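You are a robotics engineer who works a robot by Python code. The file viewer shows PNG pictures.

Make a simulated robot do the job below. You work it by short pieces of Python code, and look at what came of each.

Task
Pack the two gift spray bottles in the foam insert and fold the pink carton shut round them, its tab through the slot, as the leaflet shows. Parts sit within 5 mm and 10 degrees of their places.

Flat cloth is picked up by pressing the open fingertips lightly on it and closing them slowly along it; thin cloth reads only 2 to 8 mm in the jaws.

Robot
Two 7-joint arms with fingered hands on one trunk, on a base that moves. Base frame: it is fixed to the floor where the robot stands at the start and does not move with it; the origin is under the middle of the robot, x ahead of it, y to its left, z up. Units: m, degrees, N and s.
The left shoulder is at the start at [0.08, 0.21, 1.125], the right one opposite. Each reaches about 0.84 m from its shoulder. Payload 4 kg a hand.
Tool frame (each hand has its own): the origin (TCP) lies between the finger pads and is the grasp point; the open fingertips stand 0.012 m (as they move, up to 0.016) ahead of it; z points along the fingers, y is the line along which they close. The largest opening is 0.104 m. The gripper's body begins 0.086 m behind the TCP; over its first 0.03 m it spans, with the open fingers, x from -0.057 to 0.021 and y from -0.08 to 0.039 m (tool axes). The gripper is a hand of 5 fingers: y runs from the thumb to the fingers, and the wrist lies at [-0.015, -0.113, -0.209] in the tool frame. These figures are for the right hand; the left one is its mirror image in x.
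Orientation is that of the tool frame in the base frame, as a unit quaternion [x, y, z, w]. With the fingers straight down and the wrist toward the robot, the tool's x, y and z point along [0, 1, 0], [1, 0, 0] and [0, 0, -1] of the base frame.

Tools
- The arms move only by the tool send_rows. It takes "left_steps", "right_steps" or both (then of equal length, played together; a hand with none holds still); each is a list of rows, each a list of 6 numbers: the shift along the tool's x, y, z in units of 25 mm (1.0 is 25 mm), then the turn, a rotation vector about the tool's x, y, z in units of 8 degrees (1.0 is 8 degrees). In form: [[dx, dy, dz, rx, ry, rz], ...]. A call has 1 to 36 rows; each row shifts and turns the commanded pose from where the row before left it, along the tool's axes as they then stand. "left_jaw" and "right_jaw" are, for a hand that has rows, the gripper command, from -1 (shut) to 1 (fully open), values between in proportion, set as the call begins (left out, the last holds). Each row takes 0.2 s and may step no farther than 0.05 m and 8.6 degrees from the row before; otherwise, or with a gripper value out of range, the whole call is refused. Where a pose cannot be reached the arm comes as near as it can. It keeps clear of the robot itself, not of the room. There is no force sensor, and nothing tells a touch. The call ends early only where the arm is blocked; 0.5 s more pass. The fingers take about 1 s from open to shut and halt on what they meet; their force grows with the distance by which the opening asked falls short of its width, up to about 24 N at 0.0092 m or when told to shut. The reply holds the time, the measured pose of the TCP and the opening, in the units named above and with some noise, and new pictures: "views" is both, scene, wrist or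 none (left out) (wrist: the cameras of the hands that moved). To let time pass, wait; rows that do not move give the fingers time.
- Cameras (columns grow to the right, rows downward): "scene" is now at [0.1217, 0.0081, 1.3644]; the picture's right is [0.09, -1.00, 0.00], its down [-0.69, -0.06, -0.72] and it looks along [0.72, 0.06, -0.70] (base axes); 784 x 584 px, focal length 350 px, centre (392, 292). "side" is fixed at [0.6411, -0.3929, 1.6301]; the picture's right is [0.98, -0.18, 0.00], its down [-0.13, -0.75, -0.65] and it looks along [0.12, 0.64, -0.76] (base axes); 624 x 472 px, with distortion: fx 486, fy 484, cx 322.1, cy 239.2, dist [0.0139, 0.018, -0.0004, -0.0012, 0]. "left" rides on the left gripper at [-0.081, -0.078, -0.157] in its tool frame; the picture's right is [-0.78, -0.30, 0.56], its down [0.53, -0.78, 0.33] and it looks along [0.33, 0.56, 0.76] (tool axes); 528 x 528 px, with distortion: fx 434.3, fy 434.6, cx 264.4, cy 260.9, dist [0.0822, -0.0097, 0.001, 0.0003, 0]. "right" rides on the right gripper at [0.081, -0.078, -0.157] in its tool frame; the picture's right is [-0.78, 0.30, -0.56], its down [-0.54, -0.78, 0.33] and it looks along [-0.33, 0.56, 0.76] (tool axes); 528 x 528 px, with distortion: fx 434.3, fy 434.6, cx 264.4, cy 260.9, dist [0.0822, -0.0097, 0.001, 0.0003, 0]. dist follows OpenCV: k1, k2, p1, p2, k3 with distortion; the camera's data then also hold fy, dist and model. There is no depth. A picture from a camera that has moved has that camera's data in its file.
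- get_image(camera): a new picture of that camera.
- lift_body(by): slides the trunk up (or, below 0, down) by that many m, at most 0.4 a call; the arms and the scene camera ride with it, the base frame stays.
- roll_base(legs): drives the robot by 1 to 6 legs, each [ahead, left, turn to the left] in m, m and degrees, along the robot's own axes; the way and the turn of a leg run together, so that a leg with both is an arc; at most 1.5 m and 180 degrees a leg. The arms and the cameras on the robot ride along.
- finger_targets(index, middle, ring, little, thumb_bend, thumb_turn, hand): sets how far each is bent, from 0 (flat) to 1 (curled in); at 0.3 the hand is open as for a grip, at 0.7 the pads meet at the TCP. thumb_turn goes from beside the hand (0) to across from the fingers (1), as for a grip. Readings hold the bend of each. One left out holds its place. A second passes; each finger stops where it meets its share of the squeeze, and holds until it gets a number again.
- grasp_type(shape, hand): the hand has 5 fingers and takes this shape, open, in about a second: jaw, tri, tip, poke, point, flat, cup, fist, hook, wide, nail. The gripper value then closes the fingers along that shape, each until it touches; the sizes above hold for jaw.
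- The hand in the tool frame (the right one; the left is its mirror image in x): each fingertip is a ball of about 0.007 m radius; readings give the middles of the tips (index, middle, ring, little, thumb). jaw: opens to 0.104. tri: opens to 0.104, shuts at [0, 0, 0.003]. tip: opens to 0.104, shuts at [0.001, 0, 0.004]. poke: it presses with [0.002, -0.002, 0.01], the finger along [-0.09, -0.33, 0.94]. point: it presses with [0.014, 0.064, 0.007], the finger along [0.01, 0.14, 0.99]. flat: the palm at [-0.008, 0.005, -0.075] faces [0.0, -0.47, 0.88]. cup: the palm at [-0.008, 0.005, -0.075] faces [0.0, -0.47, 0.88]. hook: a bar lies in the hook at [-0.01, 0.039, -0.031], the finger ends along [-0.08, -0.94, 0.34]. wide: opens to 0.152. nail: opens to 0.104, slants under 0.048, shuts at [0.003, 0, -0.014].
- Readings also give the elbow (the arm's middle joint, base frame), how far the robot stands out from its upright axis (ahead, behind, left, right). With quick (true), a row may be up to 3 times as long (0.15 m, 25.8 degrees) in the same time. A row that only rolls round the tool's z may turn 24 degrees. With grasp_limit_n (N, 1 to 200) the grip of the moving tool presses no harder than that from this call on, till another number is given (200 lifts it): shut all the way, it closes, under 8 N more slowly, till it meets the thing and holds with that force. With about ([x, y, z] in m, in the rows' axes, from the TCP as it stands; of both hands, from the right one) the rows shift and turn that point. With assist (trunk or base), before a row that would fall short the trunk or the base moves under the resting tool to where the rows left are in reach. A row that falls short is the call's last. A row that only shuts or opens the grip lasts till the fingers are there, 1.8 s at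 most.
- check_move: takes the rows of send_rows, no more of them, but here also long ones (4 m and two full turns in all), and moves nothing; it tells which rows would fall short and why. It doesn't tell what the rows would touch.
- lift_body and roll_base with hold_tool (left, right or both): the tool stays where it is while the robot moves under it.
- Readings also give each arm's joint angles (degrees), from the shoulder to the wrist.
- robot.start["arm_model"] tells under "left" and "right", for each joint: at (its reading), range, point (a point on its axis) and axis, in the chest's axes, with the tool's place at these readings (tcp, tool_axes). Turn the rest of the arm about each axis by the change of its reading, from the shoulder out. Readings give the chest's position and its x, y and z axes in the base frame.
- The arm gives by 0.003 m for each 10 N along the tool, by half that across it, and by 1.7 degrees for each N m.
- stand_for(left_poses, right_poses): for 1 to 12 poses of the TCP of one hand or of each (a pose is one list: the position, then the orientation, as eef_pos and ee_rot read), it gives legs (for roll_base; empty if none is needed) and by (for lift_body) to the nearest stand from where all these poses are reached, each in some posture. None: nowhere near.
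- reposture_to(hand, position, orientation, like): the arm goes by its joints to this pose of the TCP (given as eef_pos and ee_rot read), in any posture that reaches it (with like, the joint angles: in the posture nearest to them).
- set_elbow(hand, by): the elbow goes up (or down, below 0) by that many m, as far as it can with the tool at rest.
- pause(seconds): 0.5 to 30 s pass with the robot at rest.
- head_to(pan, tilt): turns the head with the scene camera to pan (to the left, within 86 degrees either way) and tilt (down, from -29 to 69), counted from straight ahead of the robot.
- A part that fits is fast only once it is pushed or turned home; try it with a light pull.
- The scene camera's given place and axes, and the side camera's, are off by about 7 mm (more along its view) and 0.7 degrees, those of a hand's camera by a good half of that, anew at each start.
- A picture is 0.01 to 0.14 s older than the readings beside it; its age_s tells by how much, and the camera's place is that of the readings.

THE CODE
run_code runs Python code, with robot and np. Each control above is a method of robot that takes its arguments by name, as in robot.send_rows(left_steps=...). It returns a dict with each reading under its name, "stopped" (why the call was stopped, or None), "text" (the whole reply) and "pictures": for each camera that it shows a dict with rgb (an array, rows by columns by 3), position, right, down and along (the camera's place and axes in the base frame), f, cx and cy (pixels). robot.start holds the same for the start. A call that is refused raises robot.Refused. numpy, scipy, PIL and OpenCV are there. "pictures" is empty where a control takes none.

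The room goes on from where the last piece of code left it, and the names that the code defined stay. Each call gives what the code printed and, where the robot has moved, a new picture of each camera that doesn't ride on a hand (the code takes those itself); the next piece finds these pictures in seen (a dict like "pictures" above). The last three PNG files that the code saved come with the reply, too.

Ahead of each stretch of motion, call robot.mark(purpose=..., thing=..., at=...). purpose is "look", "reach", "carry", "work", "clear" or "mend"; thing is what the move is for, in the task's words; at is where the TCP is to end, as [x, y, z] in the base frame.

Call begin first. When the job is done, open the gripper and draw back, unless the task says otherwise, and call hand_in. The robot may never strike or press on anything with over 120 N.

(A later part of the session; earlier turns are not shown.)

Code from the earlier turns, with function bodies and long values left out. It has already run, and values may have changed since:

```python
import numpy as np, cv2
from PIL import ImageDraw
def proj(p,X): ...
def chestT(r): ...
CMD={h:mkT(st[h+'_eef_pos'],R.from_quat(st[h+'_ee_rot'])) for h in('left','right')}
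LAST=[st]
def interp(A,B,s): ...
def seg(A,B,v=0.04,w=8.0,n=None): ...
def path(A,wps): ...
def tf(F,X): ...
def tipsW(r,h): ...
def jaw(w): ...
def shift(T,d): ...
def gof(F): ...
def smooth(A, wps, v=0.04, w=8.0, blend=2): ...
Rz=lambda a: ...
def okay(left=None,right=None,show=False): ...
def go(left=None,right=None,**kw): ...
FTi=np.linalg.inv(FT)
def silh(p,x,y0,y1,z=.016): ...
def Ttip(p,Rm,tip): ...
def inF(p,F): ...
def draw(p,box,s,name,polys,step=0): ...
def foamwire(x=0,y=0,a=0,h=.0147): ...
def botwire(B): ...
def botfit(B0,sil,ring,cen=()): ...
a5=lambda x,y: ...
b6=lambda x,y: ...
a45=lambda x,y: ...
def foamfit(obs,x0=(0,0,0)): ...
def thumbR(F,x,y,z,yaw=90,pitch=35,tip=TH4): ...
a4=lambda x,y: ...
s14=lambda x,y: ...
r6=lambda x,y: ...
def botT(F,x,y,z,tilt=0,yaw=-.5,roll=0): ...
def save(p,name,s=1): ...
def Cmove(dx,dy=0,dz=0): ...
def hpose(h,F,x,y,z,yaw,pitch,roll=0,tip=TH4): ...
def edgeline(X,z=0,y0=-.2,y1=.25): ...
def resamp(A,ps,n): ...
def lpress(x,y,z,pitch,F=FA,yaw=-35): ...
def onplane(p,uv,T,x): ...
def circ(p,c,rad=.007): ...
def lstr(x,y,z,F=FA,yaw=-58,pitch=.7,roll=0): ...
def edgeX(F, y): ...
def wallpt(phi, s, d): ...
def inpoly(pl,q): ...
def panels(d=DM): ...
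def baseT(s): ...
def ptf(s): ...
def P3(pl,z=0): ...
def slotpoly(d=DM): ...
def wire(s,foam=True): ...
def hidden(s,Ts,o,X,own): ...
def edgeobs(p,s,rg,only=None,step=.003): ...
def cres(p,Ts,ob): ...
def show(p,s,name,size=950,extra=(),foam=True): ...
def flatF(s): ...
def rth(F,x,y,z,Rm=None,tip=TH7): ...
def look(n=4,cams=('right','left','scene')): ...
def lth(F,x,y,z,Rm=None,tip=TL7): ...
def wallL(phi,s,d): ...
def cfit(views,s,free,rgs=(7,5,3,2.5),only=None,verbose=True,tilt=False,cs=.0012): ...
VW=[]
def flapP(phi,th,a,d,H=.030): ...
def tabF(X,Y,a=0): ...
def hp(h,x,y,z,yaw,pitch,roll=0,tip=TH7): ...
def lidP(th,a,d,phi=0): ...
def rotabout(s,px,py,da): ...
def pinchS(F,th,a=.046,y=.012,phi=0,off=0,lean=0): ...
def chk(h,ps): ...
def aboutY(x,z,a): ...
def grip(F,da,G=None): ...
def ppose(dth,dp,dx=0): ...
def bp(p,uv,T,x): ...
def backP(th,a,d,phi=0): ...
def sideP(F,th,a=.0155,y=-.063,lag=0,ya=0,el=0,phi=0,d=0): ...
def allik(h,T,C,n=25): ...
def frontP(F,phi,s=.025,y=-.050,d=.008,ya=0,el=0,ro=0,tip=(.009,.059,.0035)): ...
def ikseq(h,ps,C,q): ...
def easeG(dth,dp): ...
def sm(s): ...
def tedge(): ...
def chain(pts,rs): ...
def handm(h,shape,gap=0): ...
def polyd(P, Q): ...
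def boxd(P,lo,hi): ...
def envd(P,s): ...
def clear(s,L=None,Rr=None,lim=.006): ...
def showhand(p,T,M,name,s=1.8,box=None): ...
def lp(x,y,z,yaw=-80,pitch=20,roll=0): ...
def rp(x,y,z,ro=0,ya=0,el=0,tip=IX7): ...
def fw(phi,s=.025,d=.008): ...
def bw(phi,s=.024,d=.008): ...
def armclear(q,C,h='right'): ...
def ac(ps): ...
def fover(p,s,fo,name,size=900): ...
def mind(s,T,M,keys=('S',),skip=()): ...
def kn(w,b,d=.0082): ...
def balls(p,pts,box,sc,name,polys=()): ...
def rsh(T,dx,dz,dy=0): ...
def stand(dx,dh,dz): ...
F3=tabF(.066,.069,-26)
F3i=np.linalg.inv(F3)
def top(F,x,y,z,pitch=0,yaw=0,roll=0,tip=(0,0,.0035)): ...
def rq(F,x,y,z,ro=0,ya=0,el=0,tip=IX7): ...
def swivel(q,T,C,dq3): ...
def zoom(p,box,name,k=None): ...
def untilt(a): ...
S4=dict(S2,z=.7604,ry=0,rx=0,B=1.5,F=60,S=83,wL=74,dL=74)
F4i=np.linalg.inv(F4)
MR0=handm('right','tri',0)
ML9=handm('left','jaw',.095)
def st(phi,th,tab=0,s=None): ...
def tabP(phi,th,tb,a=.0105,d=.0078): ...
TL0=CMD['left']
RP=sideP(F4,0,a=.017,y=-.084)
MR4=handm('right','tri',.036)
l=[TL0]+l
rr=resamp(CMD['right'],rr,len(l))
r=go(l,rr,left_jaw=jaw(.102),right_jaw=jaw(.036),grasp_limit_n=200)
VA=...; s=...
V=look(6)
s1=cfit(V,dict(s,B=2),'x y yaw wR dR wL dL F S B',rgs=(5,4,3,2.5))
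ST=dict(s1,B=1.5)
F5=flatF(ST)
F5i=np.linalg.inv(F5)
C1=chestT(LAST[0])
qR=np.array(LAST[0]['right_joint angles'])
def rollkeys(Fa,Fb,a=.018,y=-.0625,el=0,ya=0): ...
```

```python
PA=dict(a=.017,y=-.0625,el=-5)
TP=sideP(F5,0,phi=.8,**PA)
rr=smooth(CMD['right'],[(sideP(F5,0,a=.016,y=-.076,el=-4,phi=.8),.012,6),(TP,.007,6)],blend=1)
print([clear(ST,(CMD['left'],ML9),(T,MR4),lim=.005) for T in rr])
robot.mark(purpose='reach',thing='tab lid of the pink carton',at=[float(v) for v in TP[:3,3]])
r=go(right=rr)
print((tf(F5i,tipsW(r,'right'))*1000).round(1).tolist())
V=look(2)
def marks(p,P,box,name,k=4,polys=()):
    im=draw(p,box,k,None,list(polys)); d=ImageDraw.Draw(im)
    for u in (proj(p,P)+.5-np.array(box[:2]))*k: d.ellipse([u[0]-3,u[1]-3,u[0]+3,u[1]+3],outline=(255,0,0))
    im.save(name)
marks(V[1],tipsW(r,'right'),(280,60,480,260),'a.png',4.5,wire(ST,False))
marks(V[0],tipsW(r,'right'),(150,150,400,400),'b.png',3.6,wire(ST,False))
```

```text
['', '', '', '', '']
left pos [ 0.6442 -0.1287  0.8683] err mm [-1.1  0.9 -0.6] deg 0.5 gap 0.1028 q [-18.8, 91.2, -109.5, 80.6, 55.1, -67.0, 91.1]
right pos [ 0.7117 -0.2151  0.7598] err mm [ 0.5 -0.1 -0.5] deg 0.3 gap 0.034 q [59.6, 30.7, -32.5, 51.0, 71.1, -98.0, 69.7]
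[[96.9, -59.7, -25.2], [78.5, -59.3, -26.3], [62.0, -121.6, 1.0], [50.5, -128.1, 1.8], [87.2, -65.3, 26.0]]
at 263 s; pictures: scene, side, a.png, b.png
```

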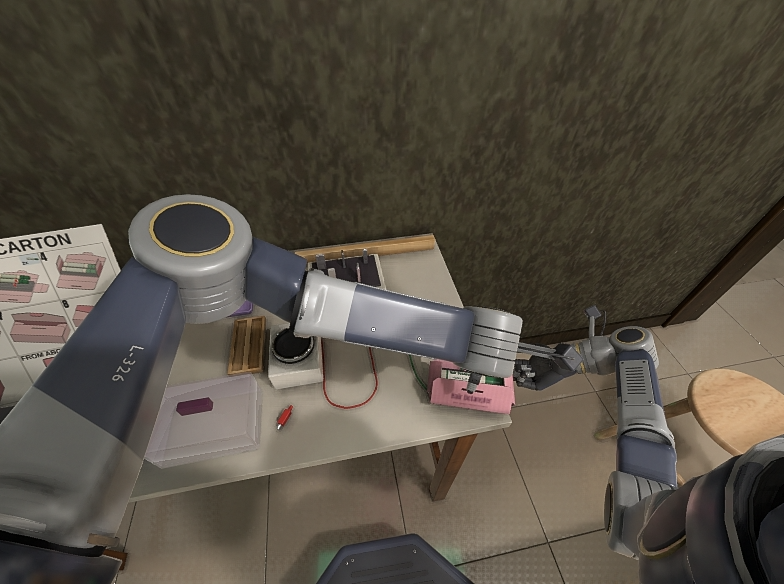

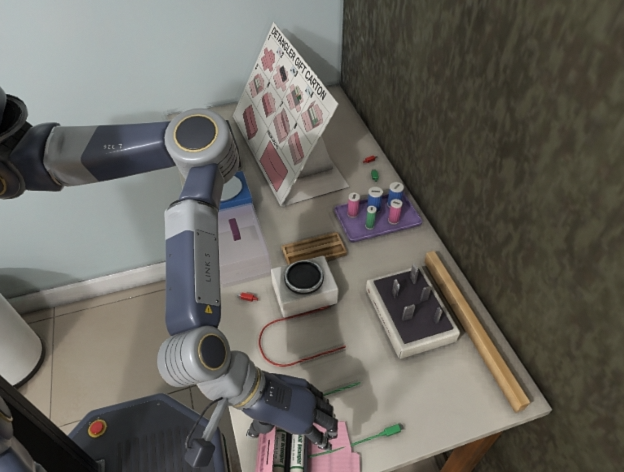

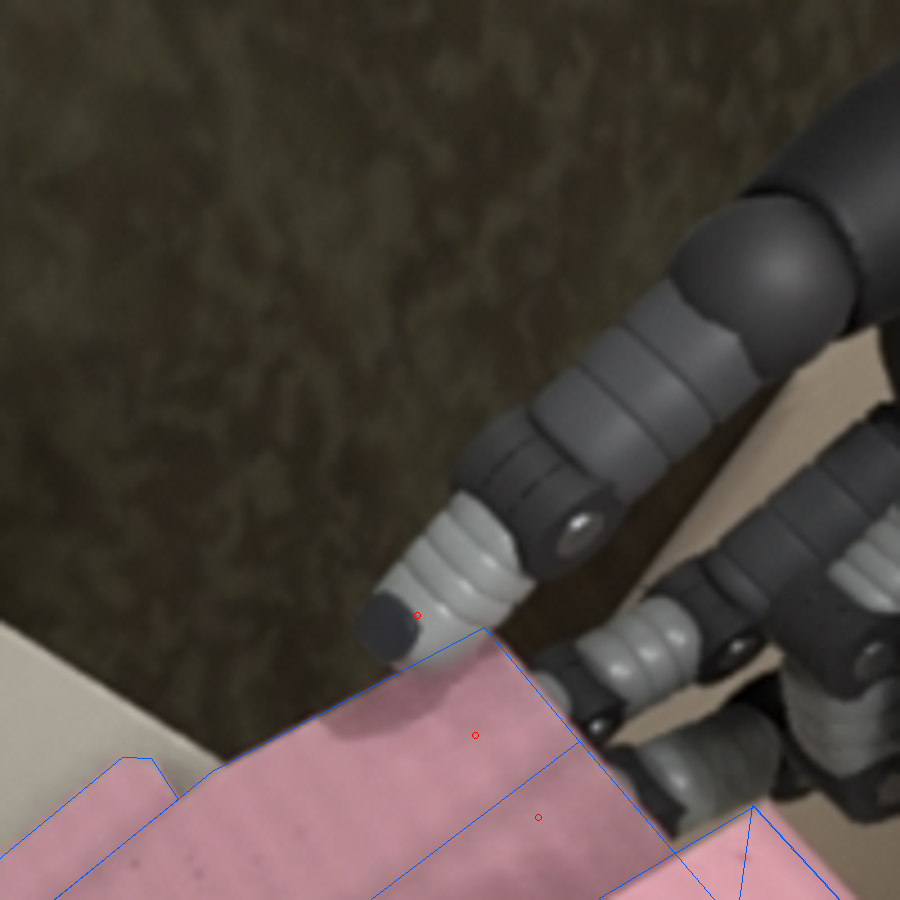

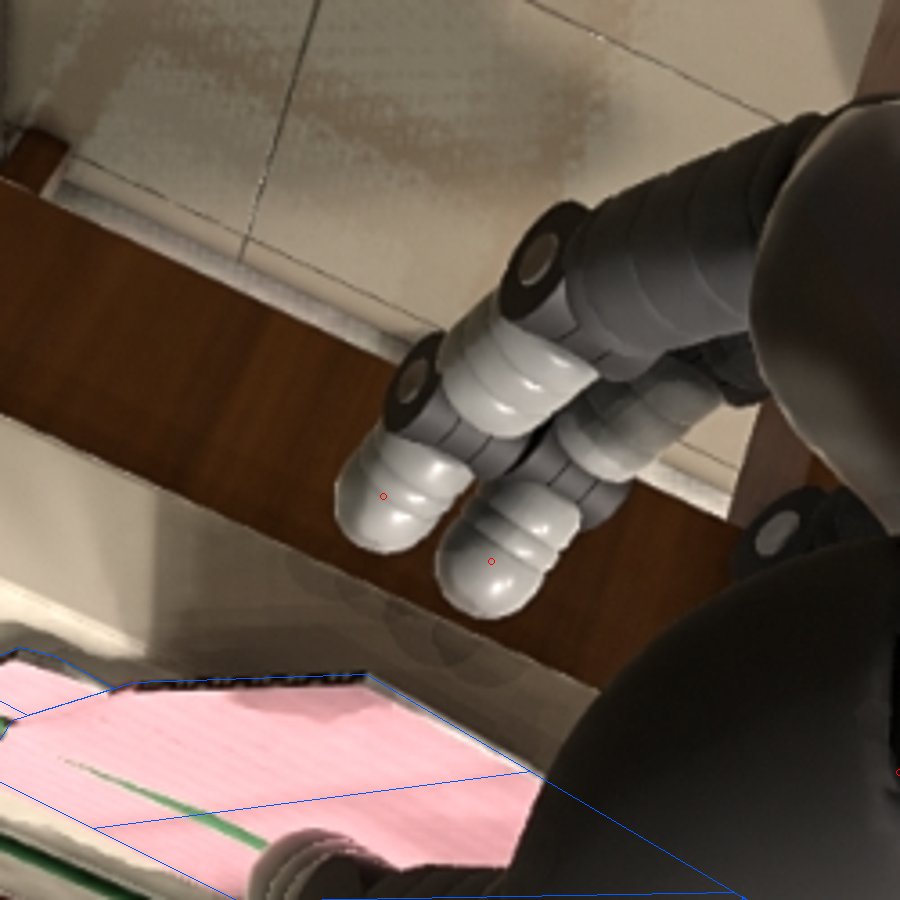

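```python
PA=dict(a=.0158,y=-.0622,el=-5)
TP=sideP(F5,0,phi=1.0,**PA)
r=go(right=seg(CMD['right'],TP,n=2)+[TP]*3,right_jaw=-1,grasp_limit_n=200); print(r['t'])
print((tf(F5i,tipsW(r,'right'))*1000).round(1).tolist())
V=look(3)
s1=cfit(V,ST,'x y yaw F S B T',rgs=(5,4,3,2.5))
marks(VW[1],tipsW(r,'right'),(280,60,480,260),'a.png',4.5,wire(s1,False))
marks(VW[0],tipsW(r,'right'),(130,230,380,480),'b.png',3.6,wire(s1,False))
```

```text
left pos [ 0.6443 -0.1288  0.8682] err mm [-1.   0.8 -0.7] deg 0.5 gap 0.1028 q [-18.8, 91.2, -109.5, 80.6, 55.1, -67.0, 91.1]
right pos [ 0.7105 -0.2143  0.7601] err mm [ 0.5  0.2 -0.4] deg 0.3 gap 0.0 q [59.8, 30.2, -32.4, 51.5, 71.0, -97.8, 69.4]
264.5
[[96.0, -60.3, -4.7], [77.3, -59.7, -5.6], [60.8, -121.1, 1.0], [49.3, -127.7, 1.8], [85.6, -62.4, 8.8]]
x=0.6394 y=-0.1333 yaw=-11.2(0.1) F=57.6(0.3) S=69.8(0.5) B=2.1(0.6) T=-0.6(1.1) [(200, 0.54), (189, 0.17), (209, 0.34)] cam off [[-1.8, -0.3, -1.3], [1.8, -0.3, -0.7], [0.0, 0.6, 0.4]]
at 264 s; pictures: scene, side, a.png, b.png
```

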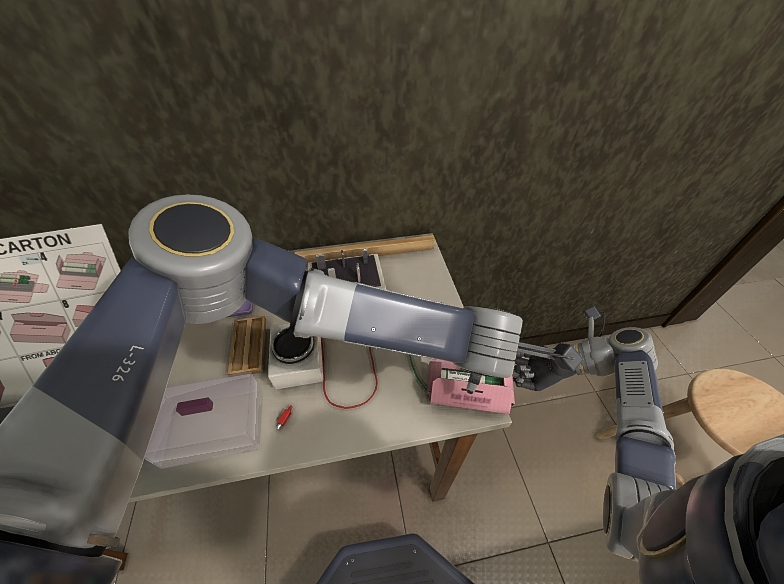

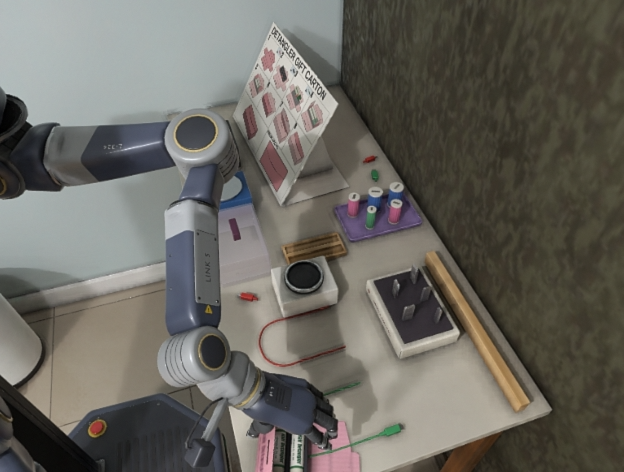

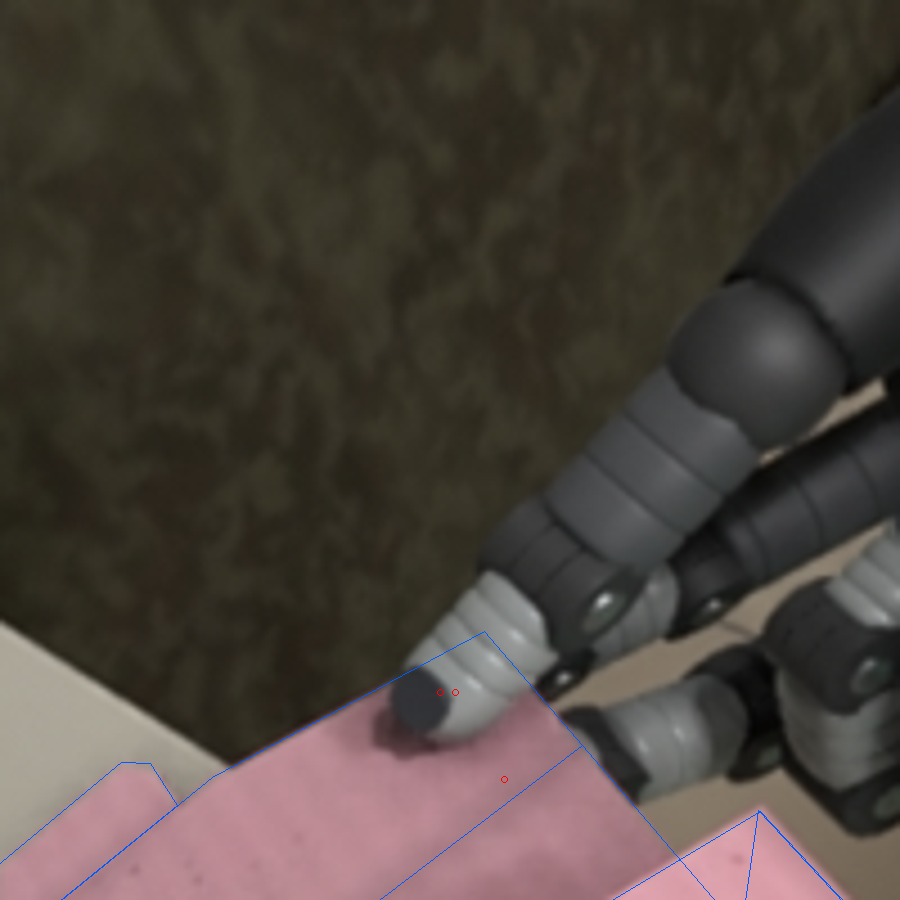

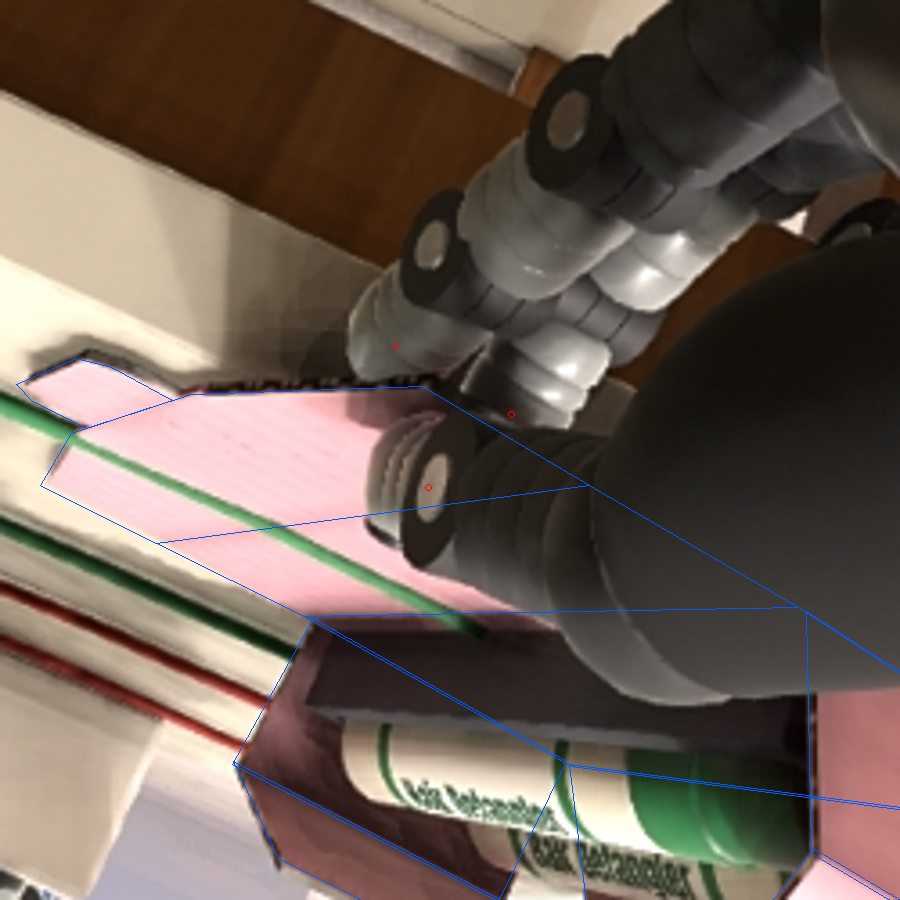

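```python
def sof(F,**k):
    g=gof(F); return dict(ST,x=g[0],y=g[1],yaw=np.degrees(g[3]),**k)
ML10=handm('left','jaw',.102); FT10=(0,.0585,.0035)
N=11; rr=[]; SS=[]
for i in range(1,N+1):
    s_=i/N; u=s_*s_*(3-2*s_); Fi=interp(F5,F3,u)
    rr.append(sideP(Fi,17*s_,phi=1+14*s_,lag=6*s_,**PA)); SS.append(sof(Fi,B=1+14*s_,T=17*s_))
LP=top(F3,.0165,-.002,.039,0,tip=FT10)
l=resamp(CMD['left'],smooth(CMD['left'],[(shift(LP,[0,0,.03]),.015,6),(LP,.008,6)],blend=2),N)
for a,b,c in zip(l,rr,SS): print(clear(c,(a,ML10),(b,MR0),lim=.008))
print(ac(rr),okay(l,rr))
```

```text
Rindex-T:-0.4 Rthumb-T:-0.4 Rmid-T:-0.2 Rmid-B:2.1
Rindex-T:-0.5 Rthumb-T:-0.4 Rmid-T:-0.1 Rmid-B:2.2
Rindex-T:-0.6 Rthumb-T:-0.4 Rmid-T:-0.1 Rmid-B:2.3
Rindex-T:-0.7 Rthumb-T:-0.4 Rmid-T:0.0 Rmid-B:2.4
Rindex-T:-0.8 Rthumb-T:-0.4 Rmid-T:0.1 Rmid-B:2.5
Rindex-T:-0.9 Rthumb-T:-0.4 Rmid-T:0.2 Rmid-B:2.7
Rindex-T:-0.9 Rthumb-T:-0.4 Rmid-T:0.3 Rmid-B:2.8
Rindex-T:-1.0 Rthumb-T:-0.4 Rmid-T:0.4 Rmid-B:2.9
Rindex-T:-1.1 Rthumb-T:-0.4 Rmid-T:0.5 Rmid-B:3.0
Rindex-T:-1.2 Rthumb-T:-0.4 Rmid-T:0.5 Rmid-B:3.1
Rindex-T:-1.3 Rthumb-T:-0.4 Rmid-T:0.6 Rmid-B:3.2 Lmid-botR:6.3 Lindex-botR:6.3
(np.float64(0.141), array([ 73.,  10., -28.,  72.,  70., -88.,  39.]), array([ 0.321, -0.204,  0.868])) True
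at 264 s; pictures: scene, side
```

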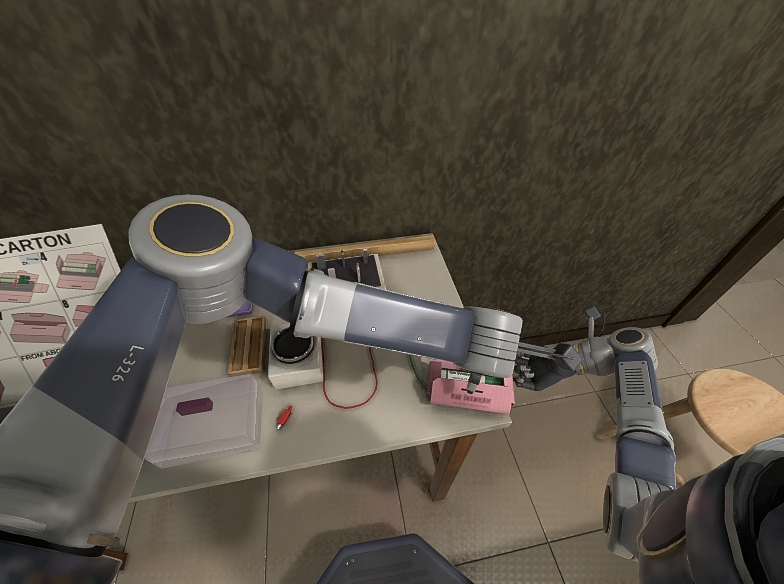

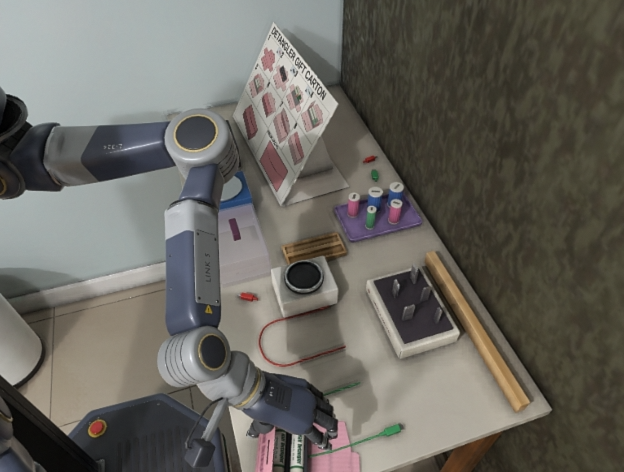

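```python
robot.mark(purpose='work',thing='back wall of the pink carton',at=[float(v) for v in rr[-1][:3,3]])
r=go(l,rr); print(r['t'],r['right_elbow'],r['chest axes'][1])
for h in('left','right'): print(h,(tf(F3i,tipsW(r,h))*1000).round(1).tolist())
V=look(3)
s1=cfit(V[:2],SS[-1],'x y yaw F S B T z ry',rgs=(10,7,5,4,3,2.5)); print(gof(F3))
show(VW[0],s1,'a.png',foam=False);show(VW[1],s1,'b.png',foam=False)
```

```text
left pos [ 0.5842 -0.1144  0.8049] err mm [-1.3 -0.6  2. ] deg 0.3 gap 0.1028 q [-20.3, 84.3, -116.4, 88.0, 43.8, -67.6, 105.1]
right pos [ 0.6822 -0.2139  0.7766] err mm [-1.5 -0.9 -0.4] deg 0.5 gap 0.0002 q [73.8, 10.2, -28.7, 72.7, 70.0, -88.1, 38.7]
267.2 [0.3192, -0.2021, 0.8689] [-0.0915, 0.9958, 0.0014]
left [[14.6, -8.4, 41.8], [16.0, 7.3, 40.7], [15.8, 24.3, 44.2], [12.0, 40.2, 63.1], [-101.0, -3.1, 42.2]]
right [[83.5, -66.1, 20.2], [76.7, -61.4, 4.9], [62.2, -132.9, 0.4], [52.6, -137.4, -7.0], [76.1, -67.2, 14.5]]
x=0.6283 y=-0.1230 yaw=-21.2(0.2) F=61.9(1.0) S=66.4(2.1) B=2.2(1.5) T=31.6(2.2) z=0.7597 ry=-4.4(0.5) [(49, 0.71), (51, 0.82)] cam off [[-0.3, -0.4, -0.9], [0.3, 0.3, 0.9]]
[ 0.6261 -0.125   0.7604 -0.3168]
at 267 s; pictures: scene, side, a.png, b.png
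```

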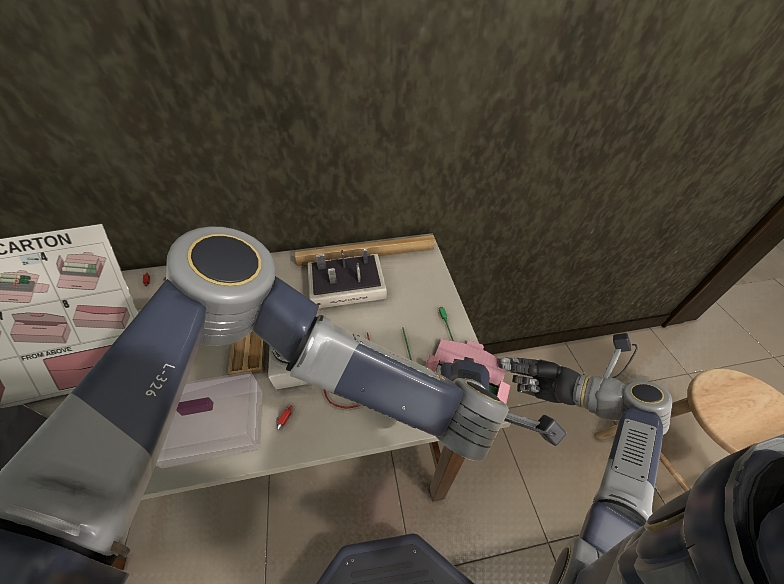

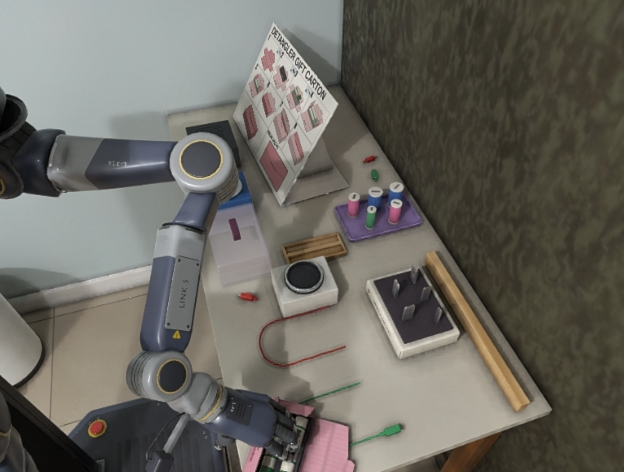

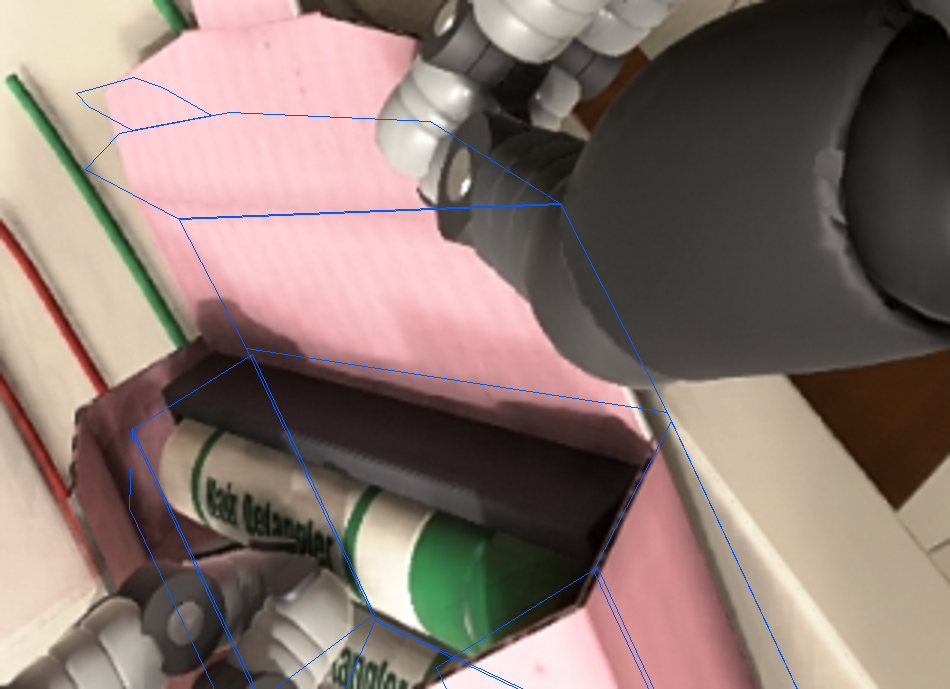

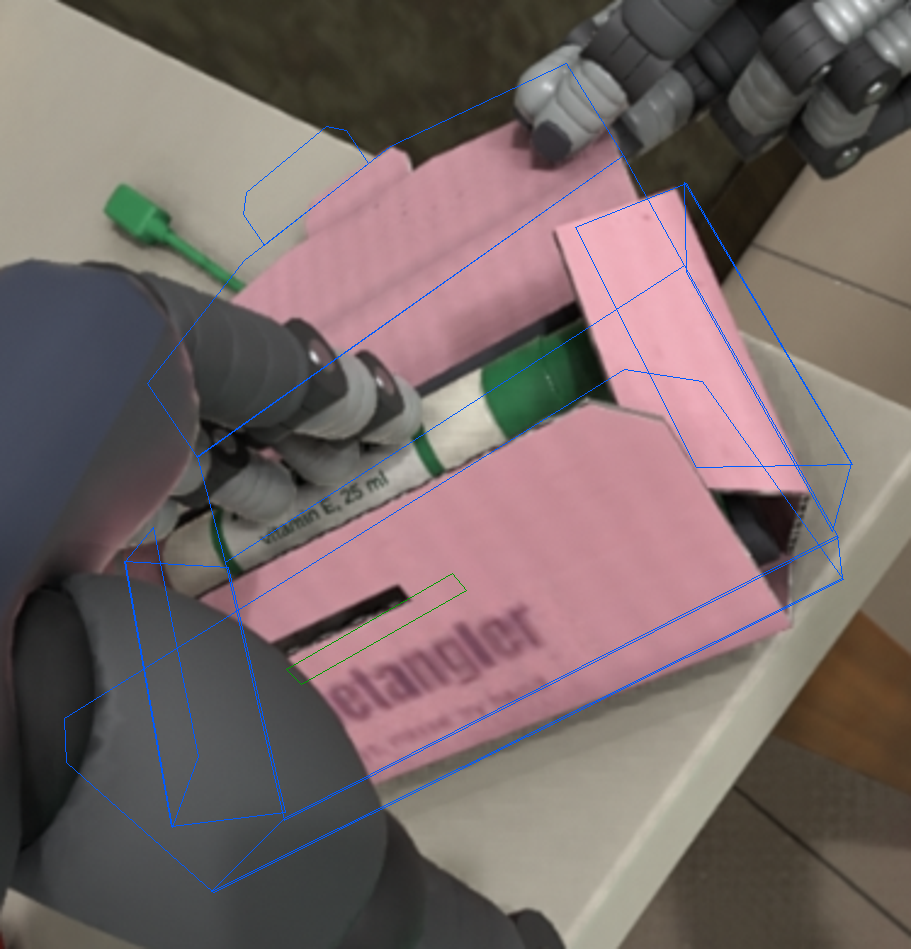

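```python
V=look(5)
best=None
for dx,dy,yw,B0,T0 in((0,.004,-25,8,-5),(-.003,.008,-26,5,0),(0,.006,-24,10,0),(.002,.002,-26,4,0)):
    s=cfit(V,dict(ST,x=.6261+dx,y=-.125+dy,yaw=yw,B=B0,T=T0),'x y yaw B T',rgs=(14,10,7,5,4,3))
    n=sum(len(edgeobs(p,s,2)) for p in VW)
    if best is None or n>best[0]: best=(n,s)
s1=cfit(V,best[1],'x y yaw F S B T z ry rx',rgs=(5,4,3,2.5)); print((FTi@flatF(s1))[:3,3])
show(VW[0],s1,'a.png',foam=False,extra=tedge());show(VW[1],s1,'b.png',foam=False,extra=tedge())
Fq=flatF(s1); Fqi=np.linalg.inv(Fq)
for h in('left','right'): print(h,(tf(Fqi,tipsW(r,h))*1000).round(1).tolist())
zoom(V[1],(270,90,400,200),'c.png',8)
```

```text
x=0.6333 y=-0.1201 yaw=-26.0(0.1) B=18.5(1.5) T=-15.9(2.4) [(75, 0.65), (164, 0.63), (120, 0.28)] cam off [[-2.1, 0.9, 1.2], [1.5, -1.0, 2.2], [0.4, 0.1, 0.1]]
x=0.6321 y=-0.1183 yaw=-26.0(0.1) B=22.9(0.8) T=-22.1(1.3) [(80, 1.12), (167, 0.57), (117, 0.31)] cam off [[-0.4, -2.4, -1.5], [0.3, 0.9, 2.3], [-0.1, 1.6, -0.4]]
x=0.6321 y=-0.1183 yaw=-26.0(0.1) B=22.8(0.8) T=-22.0(1.3) [(80, 1.16), (167, 0.58), (118, 0.31)] cam off [[-0.5, -2.3, -1.5], [0.3, 0.8, 2.3], [-0.0, 1.5, -0.4]]
x=0.6334 y=-0.1201 yaw=-26.0(0.1) B=18.4(1.5) T=-15.8(2.4) [(75, 0.66), (164, 0.63), (120, 0.28)] cam off [[-2.1, 0.9, 1.2], [1.5, -1.0, 2.2], [0.4, 0.0, 0.1]]
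x=0.6330 y=-0.1199 yaw=-26.2(0.1) F=57.2(0.5) S=71.0(1.0) B=22.2(1.0) T=-29.6(1.2) z=0.7606 ry=-2.0(0.4) rx=1.4(0.2) [(59, 0.47), (154, 0.25), (117, 0.23)] cam off [[1.0, 0.6, 0.0], [-0.2, -0.8, 0.3], [-0.8, 0.2, -0.3]]
[0.0736 0.0731 0.001 ]
left [[11.7, -13.9, 41.8], [10.8, 1.8, 40.7], [8.2, 18.6, 44.2], [2.2, 33.8, 63.1], [-103.5, -24.9, 42.2]]
right [[88.0, -61.3, 20.2], [80.6, -57.7, 4.9], [76.3, -130.5, 0.4], [67.4, -136.2, -7.0], [80.8, -63.4, 14.5]]
at 267 s; pictures: a.png, b.png, c.png
```

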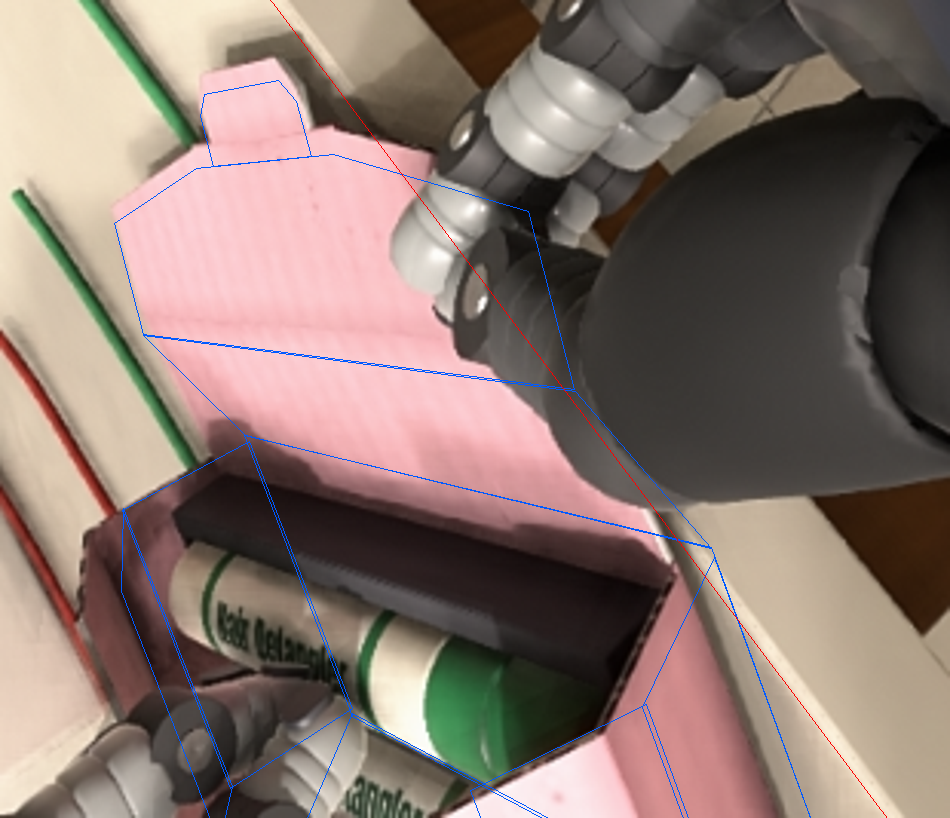

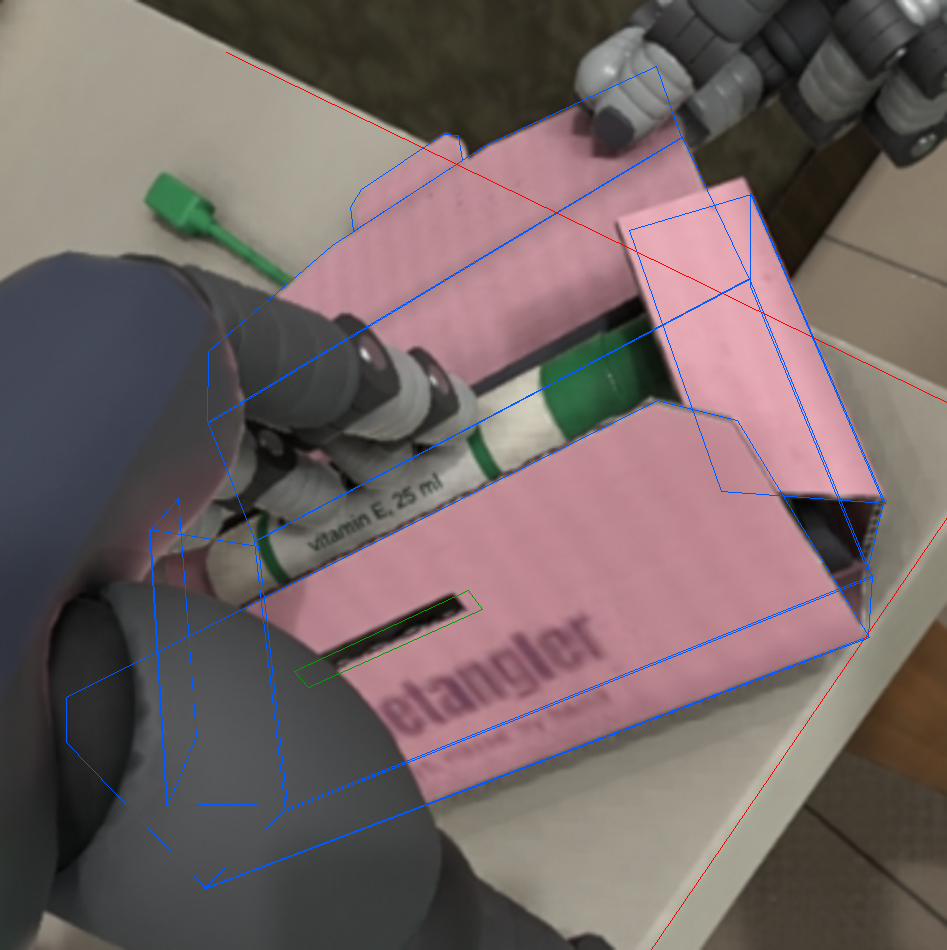

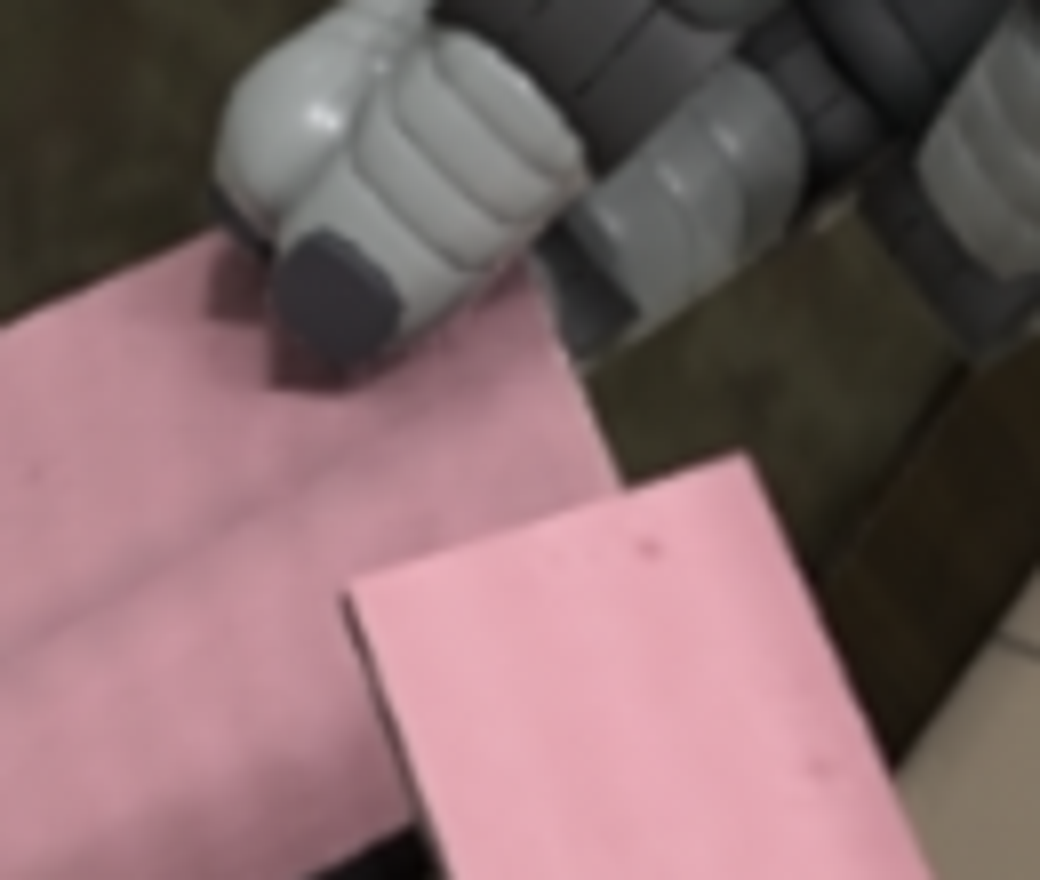

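```python
print(np.round(np.array(r['right_fingertips'])*1000,1).tolist(),r['right_bend'])
Fq=flatF(dict(ST,x=.6325,y=-.119,yaw=-26)); Fqi=np.linalg.inv(Fq); Sq=sof(Fq)
C1=chestT(LAST[0]); qR=np.array(LAST[0]['right_joint angles']); qL=np.array(LAST[0]['left_joint angles'])
print(robot.start['arm_model']['right'] if 0 else '')
def edgeX(y): return .0949+min(.0713-abs(y),.0461)/.0461*.0104
for ya in(0,-10,-18,-25):
  for a,y in((.0135,-.060),(.0145,-.056),(.0155,-.052),(.017,-.046)):
    P_=dict(a=a,y=y,el=-4,ya=ya); T0=sideP(Fq,0,**P_); ix=tf(Fqi@T0,[.0095,.0075,.0035])[0]
    pp=path(CMD['right'],[(T,.02,8) for T in (T0,sideP(Fq,22,phi=20,lag=10,**P_),sideP(Fq,22,phi=52,lag=10,**P_),sideP(Fq,60,phi=33,lag=10,**P_),sideP(Fq,120,phi=19,lag=12,**P_))])
    Q,w=ikseq('right',pp,C1,qR)
    print(ya,a,y,'margin %.1f'%((edgeX(ix[1])-ix[0])*975),'err %.1f'%w,'q4min',Q[:,3].min().round(0),Q[-1].round(0),'clr %.3f'%min(armclear(q,C1) for q in Q),'|',[x for x in clear(dict(Sq,B=19,T=120),None,(pp[-1],MR0),lim=.003).split() if '-T:' not in x],[x for x in clear(dict(Sq,B=0),None,(T0,MR4),lim=.008).split() if '-T:' not in x])
```

```text
[[4.4, -1.5, 1.0], [-10.3, 6.7, 5.1], [-25.0, -4.6, -65.6], [-37.2, -5.1, -69.9], [-4.9, -1.7, 0.0]] [0.73, 0.69, 1.0, 1.0, 0.72, 1.0]

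0 0.0135 -0.06 margin 4.7 err 0.0 q4min 31.0 [  64.   18.  -28.   31.  125. -106.  -97.] clr 0.139 | ['Rthumb-B:-4.6'] []
0 0.0145 -0.056 margin 4.6 err 0.0 q4min 32.0 [  64.   17.  -28.   32.  126. -105.  -97.] clr 0.139 | ['Rthumb-B:-5.5'] ['Rmid-table:5.4']
0 0.0155 -0.052 margin 4.5 err 0.0 q4min 33.0 [  64.   17.  -29.   33.  126. -105.  -97.] clr 0.140 | ['Rthumb-B:-6.1'] ['Rmid-table:2.6']
0 0.017 -0.046 margin 4.4 err 0.0 q4min 34.0 [  64.   16.  -30.   34.  126. -104.  -97.] clr 0.140 | ['Rthumb-B:-6.3', 'Rthumb-wR:0.8', 'Rthumb-base:1.8', 'Rthumb-table:2.6'] ['Rmid-table:-1.5', 'Rring-B:7.6']
-10 0.0135 -0.06 margin 5.3 err 0.0 q4min 47.0 [ 75.   8. -29.  47. 119. -98. -95.] clr 0.137 | ['Rthumb-B:-3.2'] []
-10 0.0145 -0.056 margin 5.2 err 0.0 q4min 47.0 [ 75.   7. -30.  47. 119. -97. -95.] clr 0.138 | ['Rthumb-B:-3.5', 'Rthumb-wR:1.4'] ['Rmid-table:6.7']
-10 0.0155 -0.052 margin 5.1 err 0.0 q4min 48.0 [ 75.   7. -30.  48. 119. -97. -95.] clr 0.138 | ['Rthumb-B:-3.7', 'Rthumb-wR:-0.6', 'Rthumb-base:2.7'] ['Rmid-table:3.9']
-10 0.017 -0.046 margin 5.0 err 0.0 q4min 49.0 [ 74.   6. -30.  49. 119. -96. -95.] clr 0.139 | ['Rthumb-wR:-4.0', 'Rthumb-B:-3.1', 'Rthumb-base:0.4', 'Rthumb-foam:0.4'] ['Rmid-table:-0.2', 'Rindex-table:7.3']
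-18 0.0135 -0.06 margin 5.9 err 0.0 q4min 55.0 [ 82.   0. -29.  57. 113. -93. -95.] clr 0.139 | ['Rthumb-B:-2.2', 'Rthumb-wR:0.9'] []
-18 0.0145 -0.056 margin 5.9 err 0.0 q4min 55.0 [ 82.  -0. -30.  57. 113. -93. -95.] clr 0.140 | ['Rthumb-B:-1.9', 'Rthumb-wR:-1.9'] ['Rmid-table:7.9']
-18 0.0155 -0.052 margin 5.8 err 0.0 q4min 55.0 [ 82.  -1. -30.  58. 112. -92. -95.] clr 0.140 | ['Rthumb-wR:-4.4', 'Rthumb-B:-1.7', 'Rthumb-foam:1.2', 'Rthumb-base:2.1'] ['Rmid-table:5.1']
-18 0.017 -0.046 margin 5.6 err 0.0 q4min 55.0 [ 82.  -1. -30.  59. 112. -92. -95.] clr 0.140 | ['Rthumb-wR:-8.2', 'Rthumb-foam:-2.6', 'Rthumb-B:-0.6', 'Rthumb-base:0.8'] ['Rmid-table:1.0', 'Rindex-table:6.0']
-25 0.0135 -0.06 margin 6.7 err 0.0 q4min 48.0 [ 87.  -6. -28.  64. 107. -90. -95.] clr 0.139 | ['Rthumb-wR:-1.8', 'Rthumb-B:-1.3'] []
-25 0.0145 -0.056 margin 6.6 err 0.0 q4min 48.0 [ 87.  -7. -28.  65. 107. -90. -95.] clr 0.139 | ['Rthumb-wR:-4.8', 'Rthumb-B:-0.6', 'Rthumb-foam:1.4'] []
-25 0.0155 -0.052 margin 6.5 err 0.0 q4min 48.0 [ 87.  -7. -28.  65. 107. -89. -96.] clr 0.140 | ['Rthumb-wR:-7.8', 'Rthumb-foam:-1.4', 'Rthumb-B:0.0', 'Rthumb-base:2.3'] ['Rmid-table:6.2']
-25 0.017 -0.046 margin 6.3 err 0.0 q4min 47.0 [ 86.  -8. -28.  66. 107. -89. -96.] clr 0.140 | ['Rthumb-wR:-10.8', 'Rthumb-foam:-5.4', 'Rthumb-B:1.3', 'Rthumb-base:2.0'] ['Rmid-table:2.0', 'Rindex-table:4.9']
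at 267 s; pictures: none, as the robot has not moved
```

```python
def bsh(T,F,dx=0,dy=0,dz=0): return shift(T,F[:3,0]*dx+F[:3,1]*dy+np.array([0,0,dz]))
PA=dict(a=.0145,y=-.057,el=-4,ya=-22)
print(clear(dict(Sq,B=11,T=120),None,(sideP(Fq,120,phi=11,lag=12,**PA),MR0),lim=.004))
T0=CMD['right']; RP=sideP(Fq,0,**dict(PA,y=-.088,a=.022))
rr=[bsh(T0,Fq,.003,-.001,0),bsh(T0,Fq,.006,-.006,0)]+smooth(bsh(T0,Fq,.006,-.006,0),[(bsh(T0,Fq,.009,-.027,-.001),.01,7),(RP,.012,7)],blend=1)
print([clear(dict(Sq,B=0,T=0),(CMD['left'],ML10),(T,MR4),lim=.004) for T in rr]); print(ac(rr),len(rr))
robot.mark(purpose='mend',thing='tab lid of the pink carton (pinch slipped, grip anew)',at=[float(v) for v in RP[:3,3]])
r=go(right=rr,right_jaw=jaw(.034)); print(r['t'],r['right_elbow'],r['chest axes'][1])
V=look(4)
best=None
for dx,dy,yw,B0,T0_ in((0,0,-26,4,-3),(-.003,.003,-26,8,-10),(0,.003,-24,2,0),(.003,-.002,-26,2,0)):
    s=cfit(V,dict(ST,x=.6325+dx,y=-.119+dy,yaw=yw,B=B0,T=T0_),'x y yaw B T',rgs=(14,10,7,5,4,3))
    n=sum(len(edgeobs(p,s,2)) for p in VW)
    if best is None or n>best[0]: best=(n,s)
s1=cfit(V,best[1],'x y yaw F S B T tab',rgs=(5,4,3,2.5)); print((FTi@flatF(s1))[:3,3])
show(VW[0],s1,'a.png',foam=False,extra=tedge());show(VW[1],s1,'b.png',foam=False,extra=tedge())
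```

```text
Rindex-T:-2.2 Rthumb-wR:-1.7 Rthumb-B:-1.2 Rthumb-T:-0.4 Rmid-T:1.4 Rthumb-base:3.7 Rmid-B:3.9
['Rmid-T:0.8', 'Rmid-T:1.3', 'Rmid-T:2.7', '', '', '', '', '', '', '', '']
(np.float64(0.141), array([  62.,   34.,  -34.,   46.,   69., -105.,   62.]), array([ 0.392, -0.304,  0.91 ])) 11
left pos [ 0.5849 -0.114   0.8023] err mm [-0.6 -0.2 -0.6] deg 0.5 gap 0.1019 q [-20.1, 84.2, -116.4, 88.0, 44.0, -67.4, 104.8]
right pos [ 0.6761 -0.2427  0.7605] err mm [-0.  -0.9  0.8] deg 0.1 gap 0.0342 q [61.8, 33.8, -32.3, 47.1, 67.5, -105.9, 62.4]
270.1 [0.3932, -0.2996, 0.9095] [-0.0915, 0.9958, 0.0016]
x=0.6446 y=-0.1208 yaw=-30.2(0.2) B=12.2(0.9) T=-3.2(1.6) [(89, 0.98), (67, 1.25), (123, 0.67)] cam off [[1.6, 0.4, 3.3], [0.9, 1.8, 2.4], [-2.8, -2.2, -1.0]]
x=0.6412 y=-0.1189 yaw=-29.7(0.2) B=6.5(0.8) T=6.3(1.3) [(96, 1.1), (28, 0.85), (118, 0.76)] cam off [[1.6, 0.7, 2.9], [2.4, 0.5, 1.6], [-4.3, -1.1, -2.2]]
x=0.6343 y=-0.1120 yaw=-21.6(0.2) B=-11.0(0.7) T=24.7(1.7) [(94, 1.34), (33, 0.65), (63, 0.8)] cam off [[-1.1, 0.0, 0.7], [1.2, 0.4, 1.3], [-0.1, -0.4, 0.1]]
x=0.6458 y=-0.1216 yaw=-30.6(0.2) B=7.1(0.8) T=1.6(1.5) [(89, 1.22), (75, 1.33), (127, 0.7)] cam off [[2.0, 0.3, 2.4], [0.5, 1.9, 1.4], [-2.7, -2.2, -0.8]]
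x=0.6569 y=-0.1216 yaw=-36.6(0.1) F=46.8(0.3) S=70.1(0.5) B=4.1(0.7) T=-6.7(1.5) tab=5.4(2.1) [(169, 0.75), (198, 0.28), (167, 0.29)] cam off [[1.4, -0.6, -0.4], [-1.3, 0.0, -0.2], [-0.4, 0.6, 0.6]]
[0.097  0.0681 0.001 ]
at 270 s; pictures: scene, side, a.png, b.png
```

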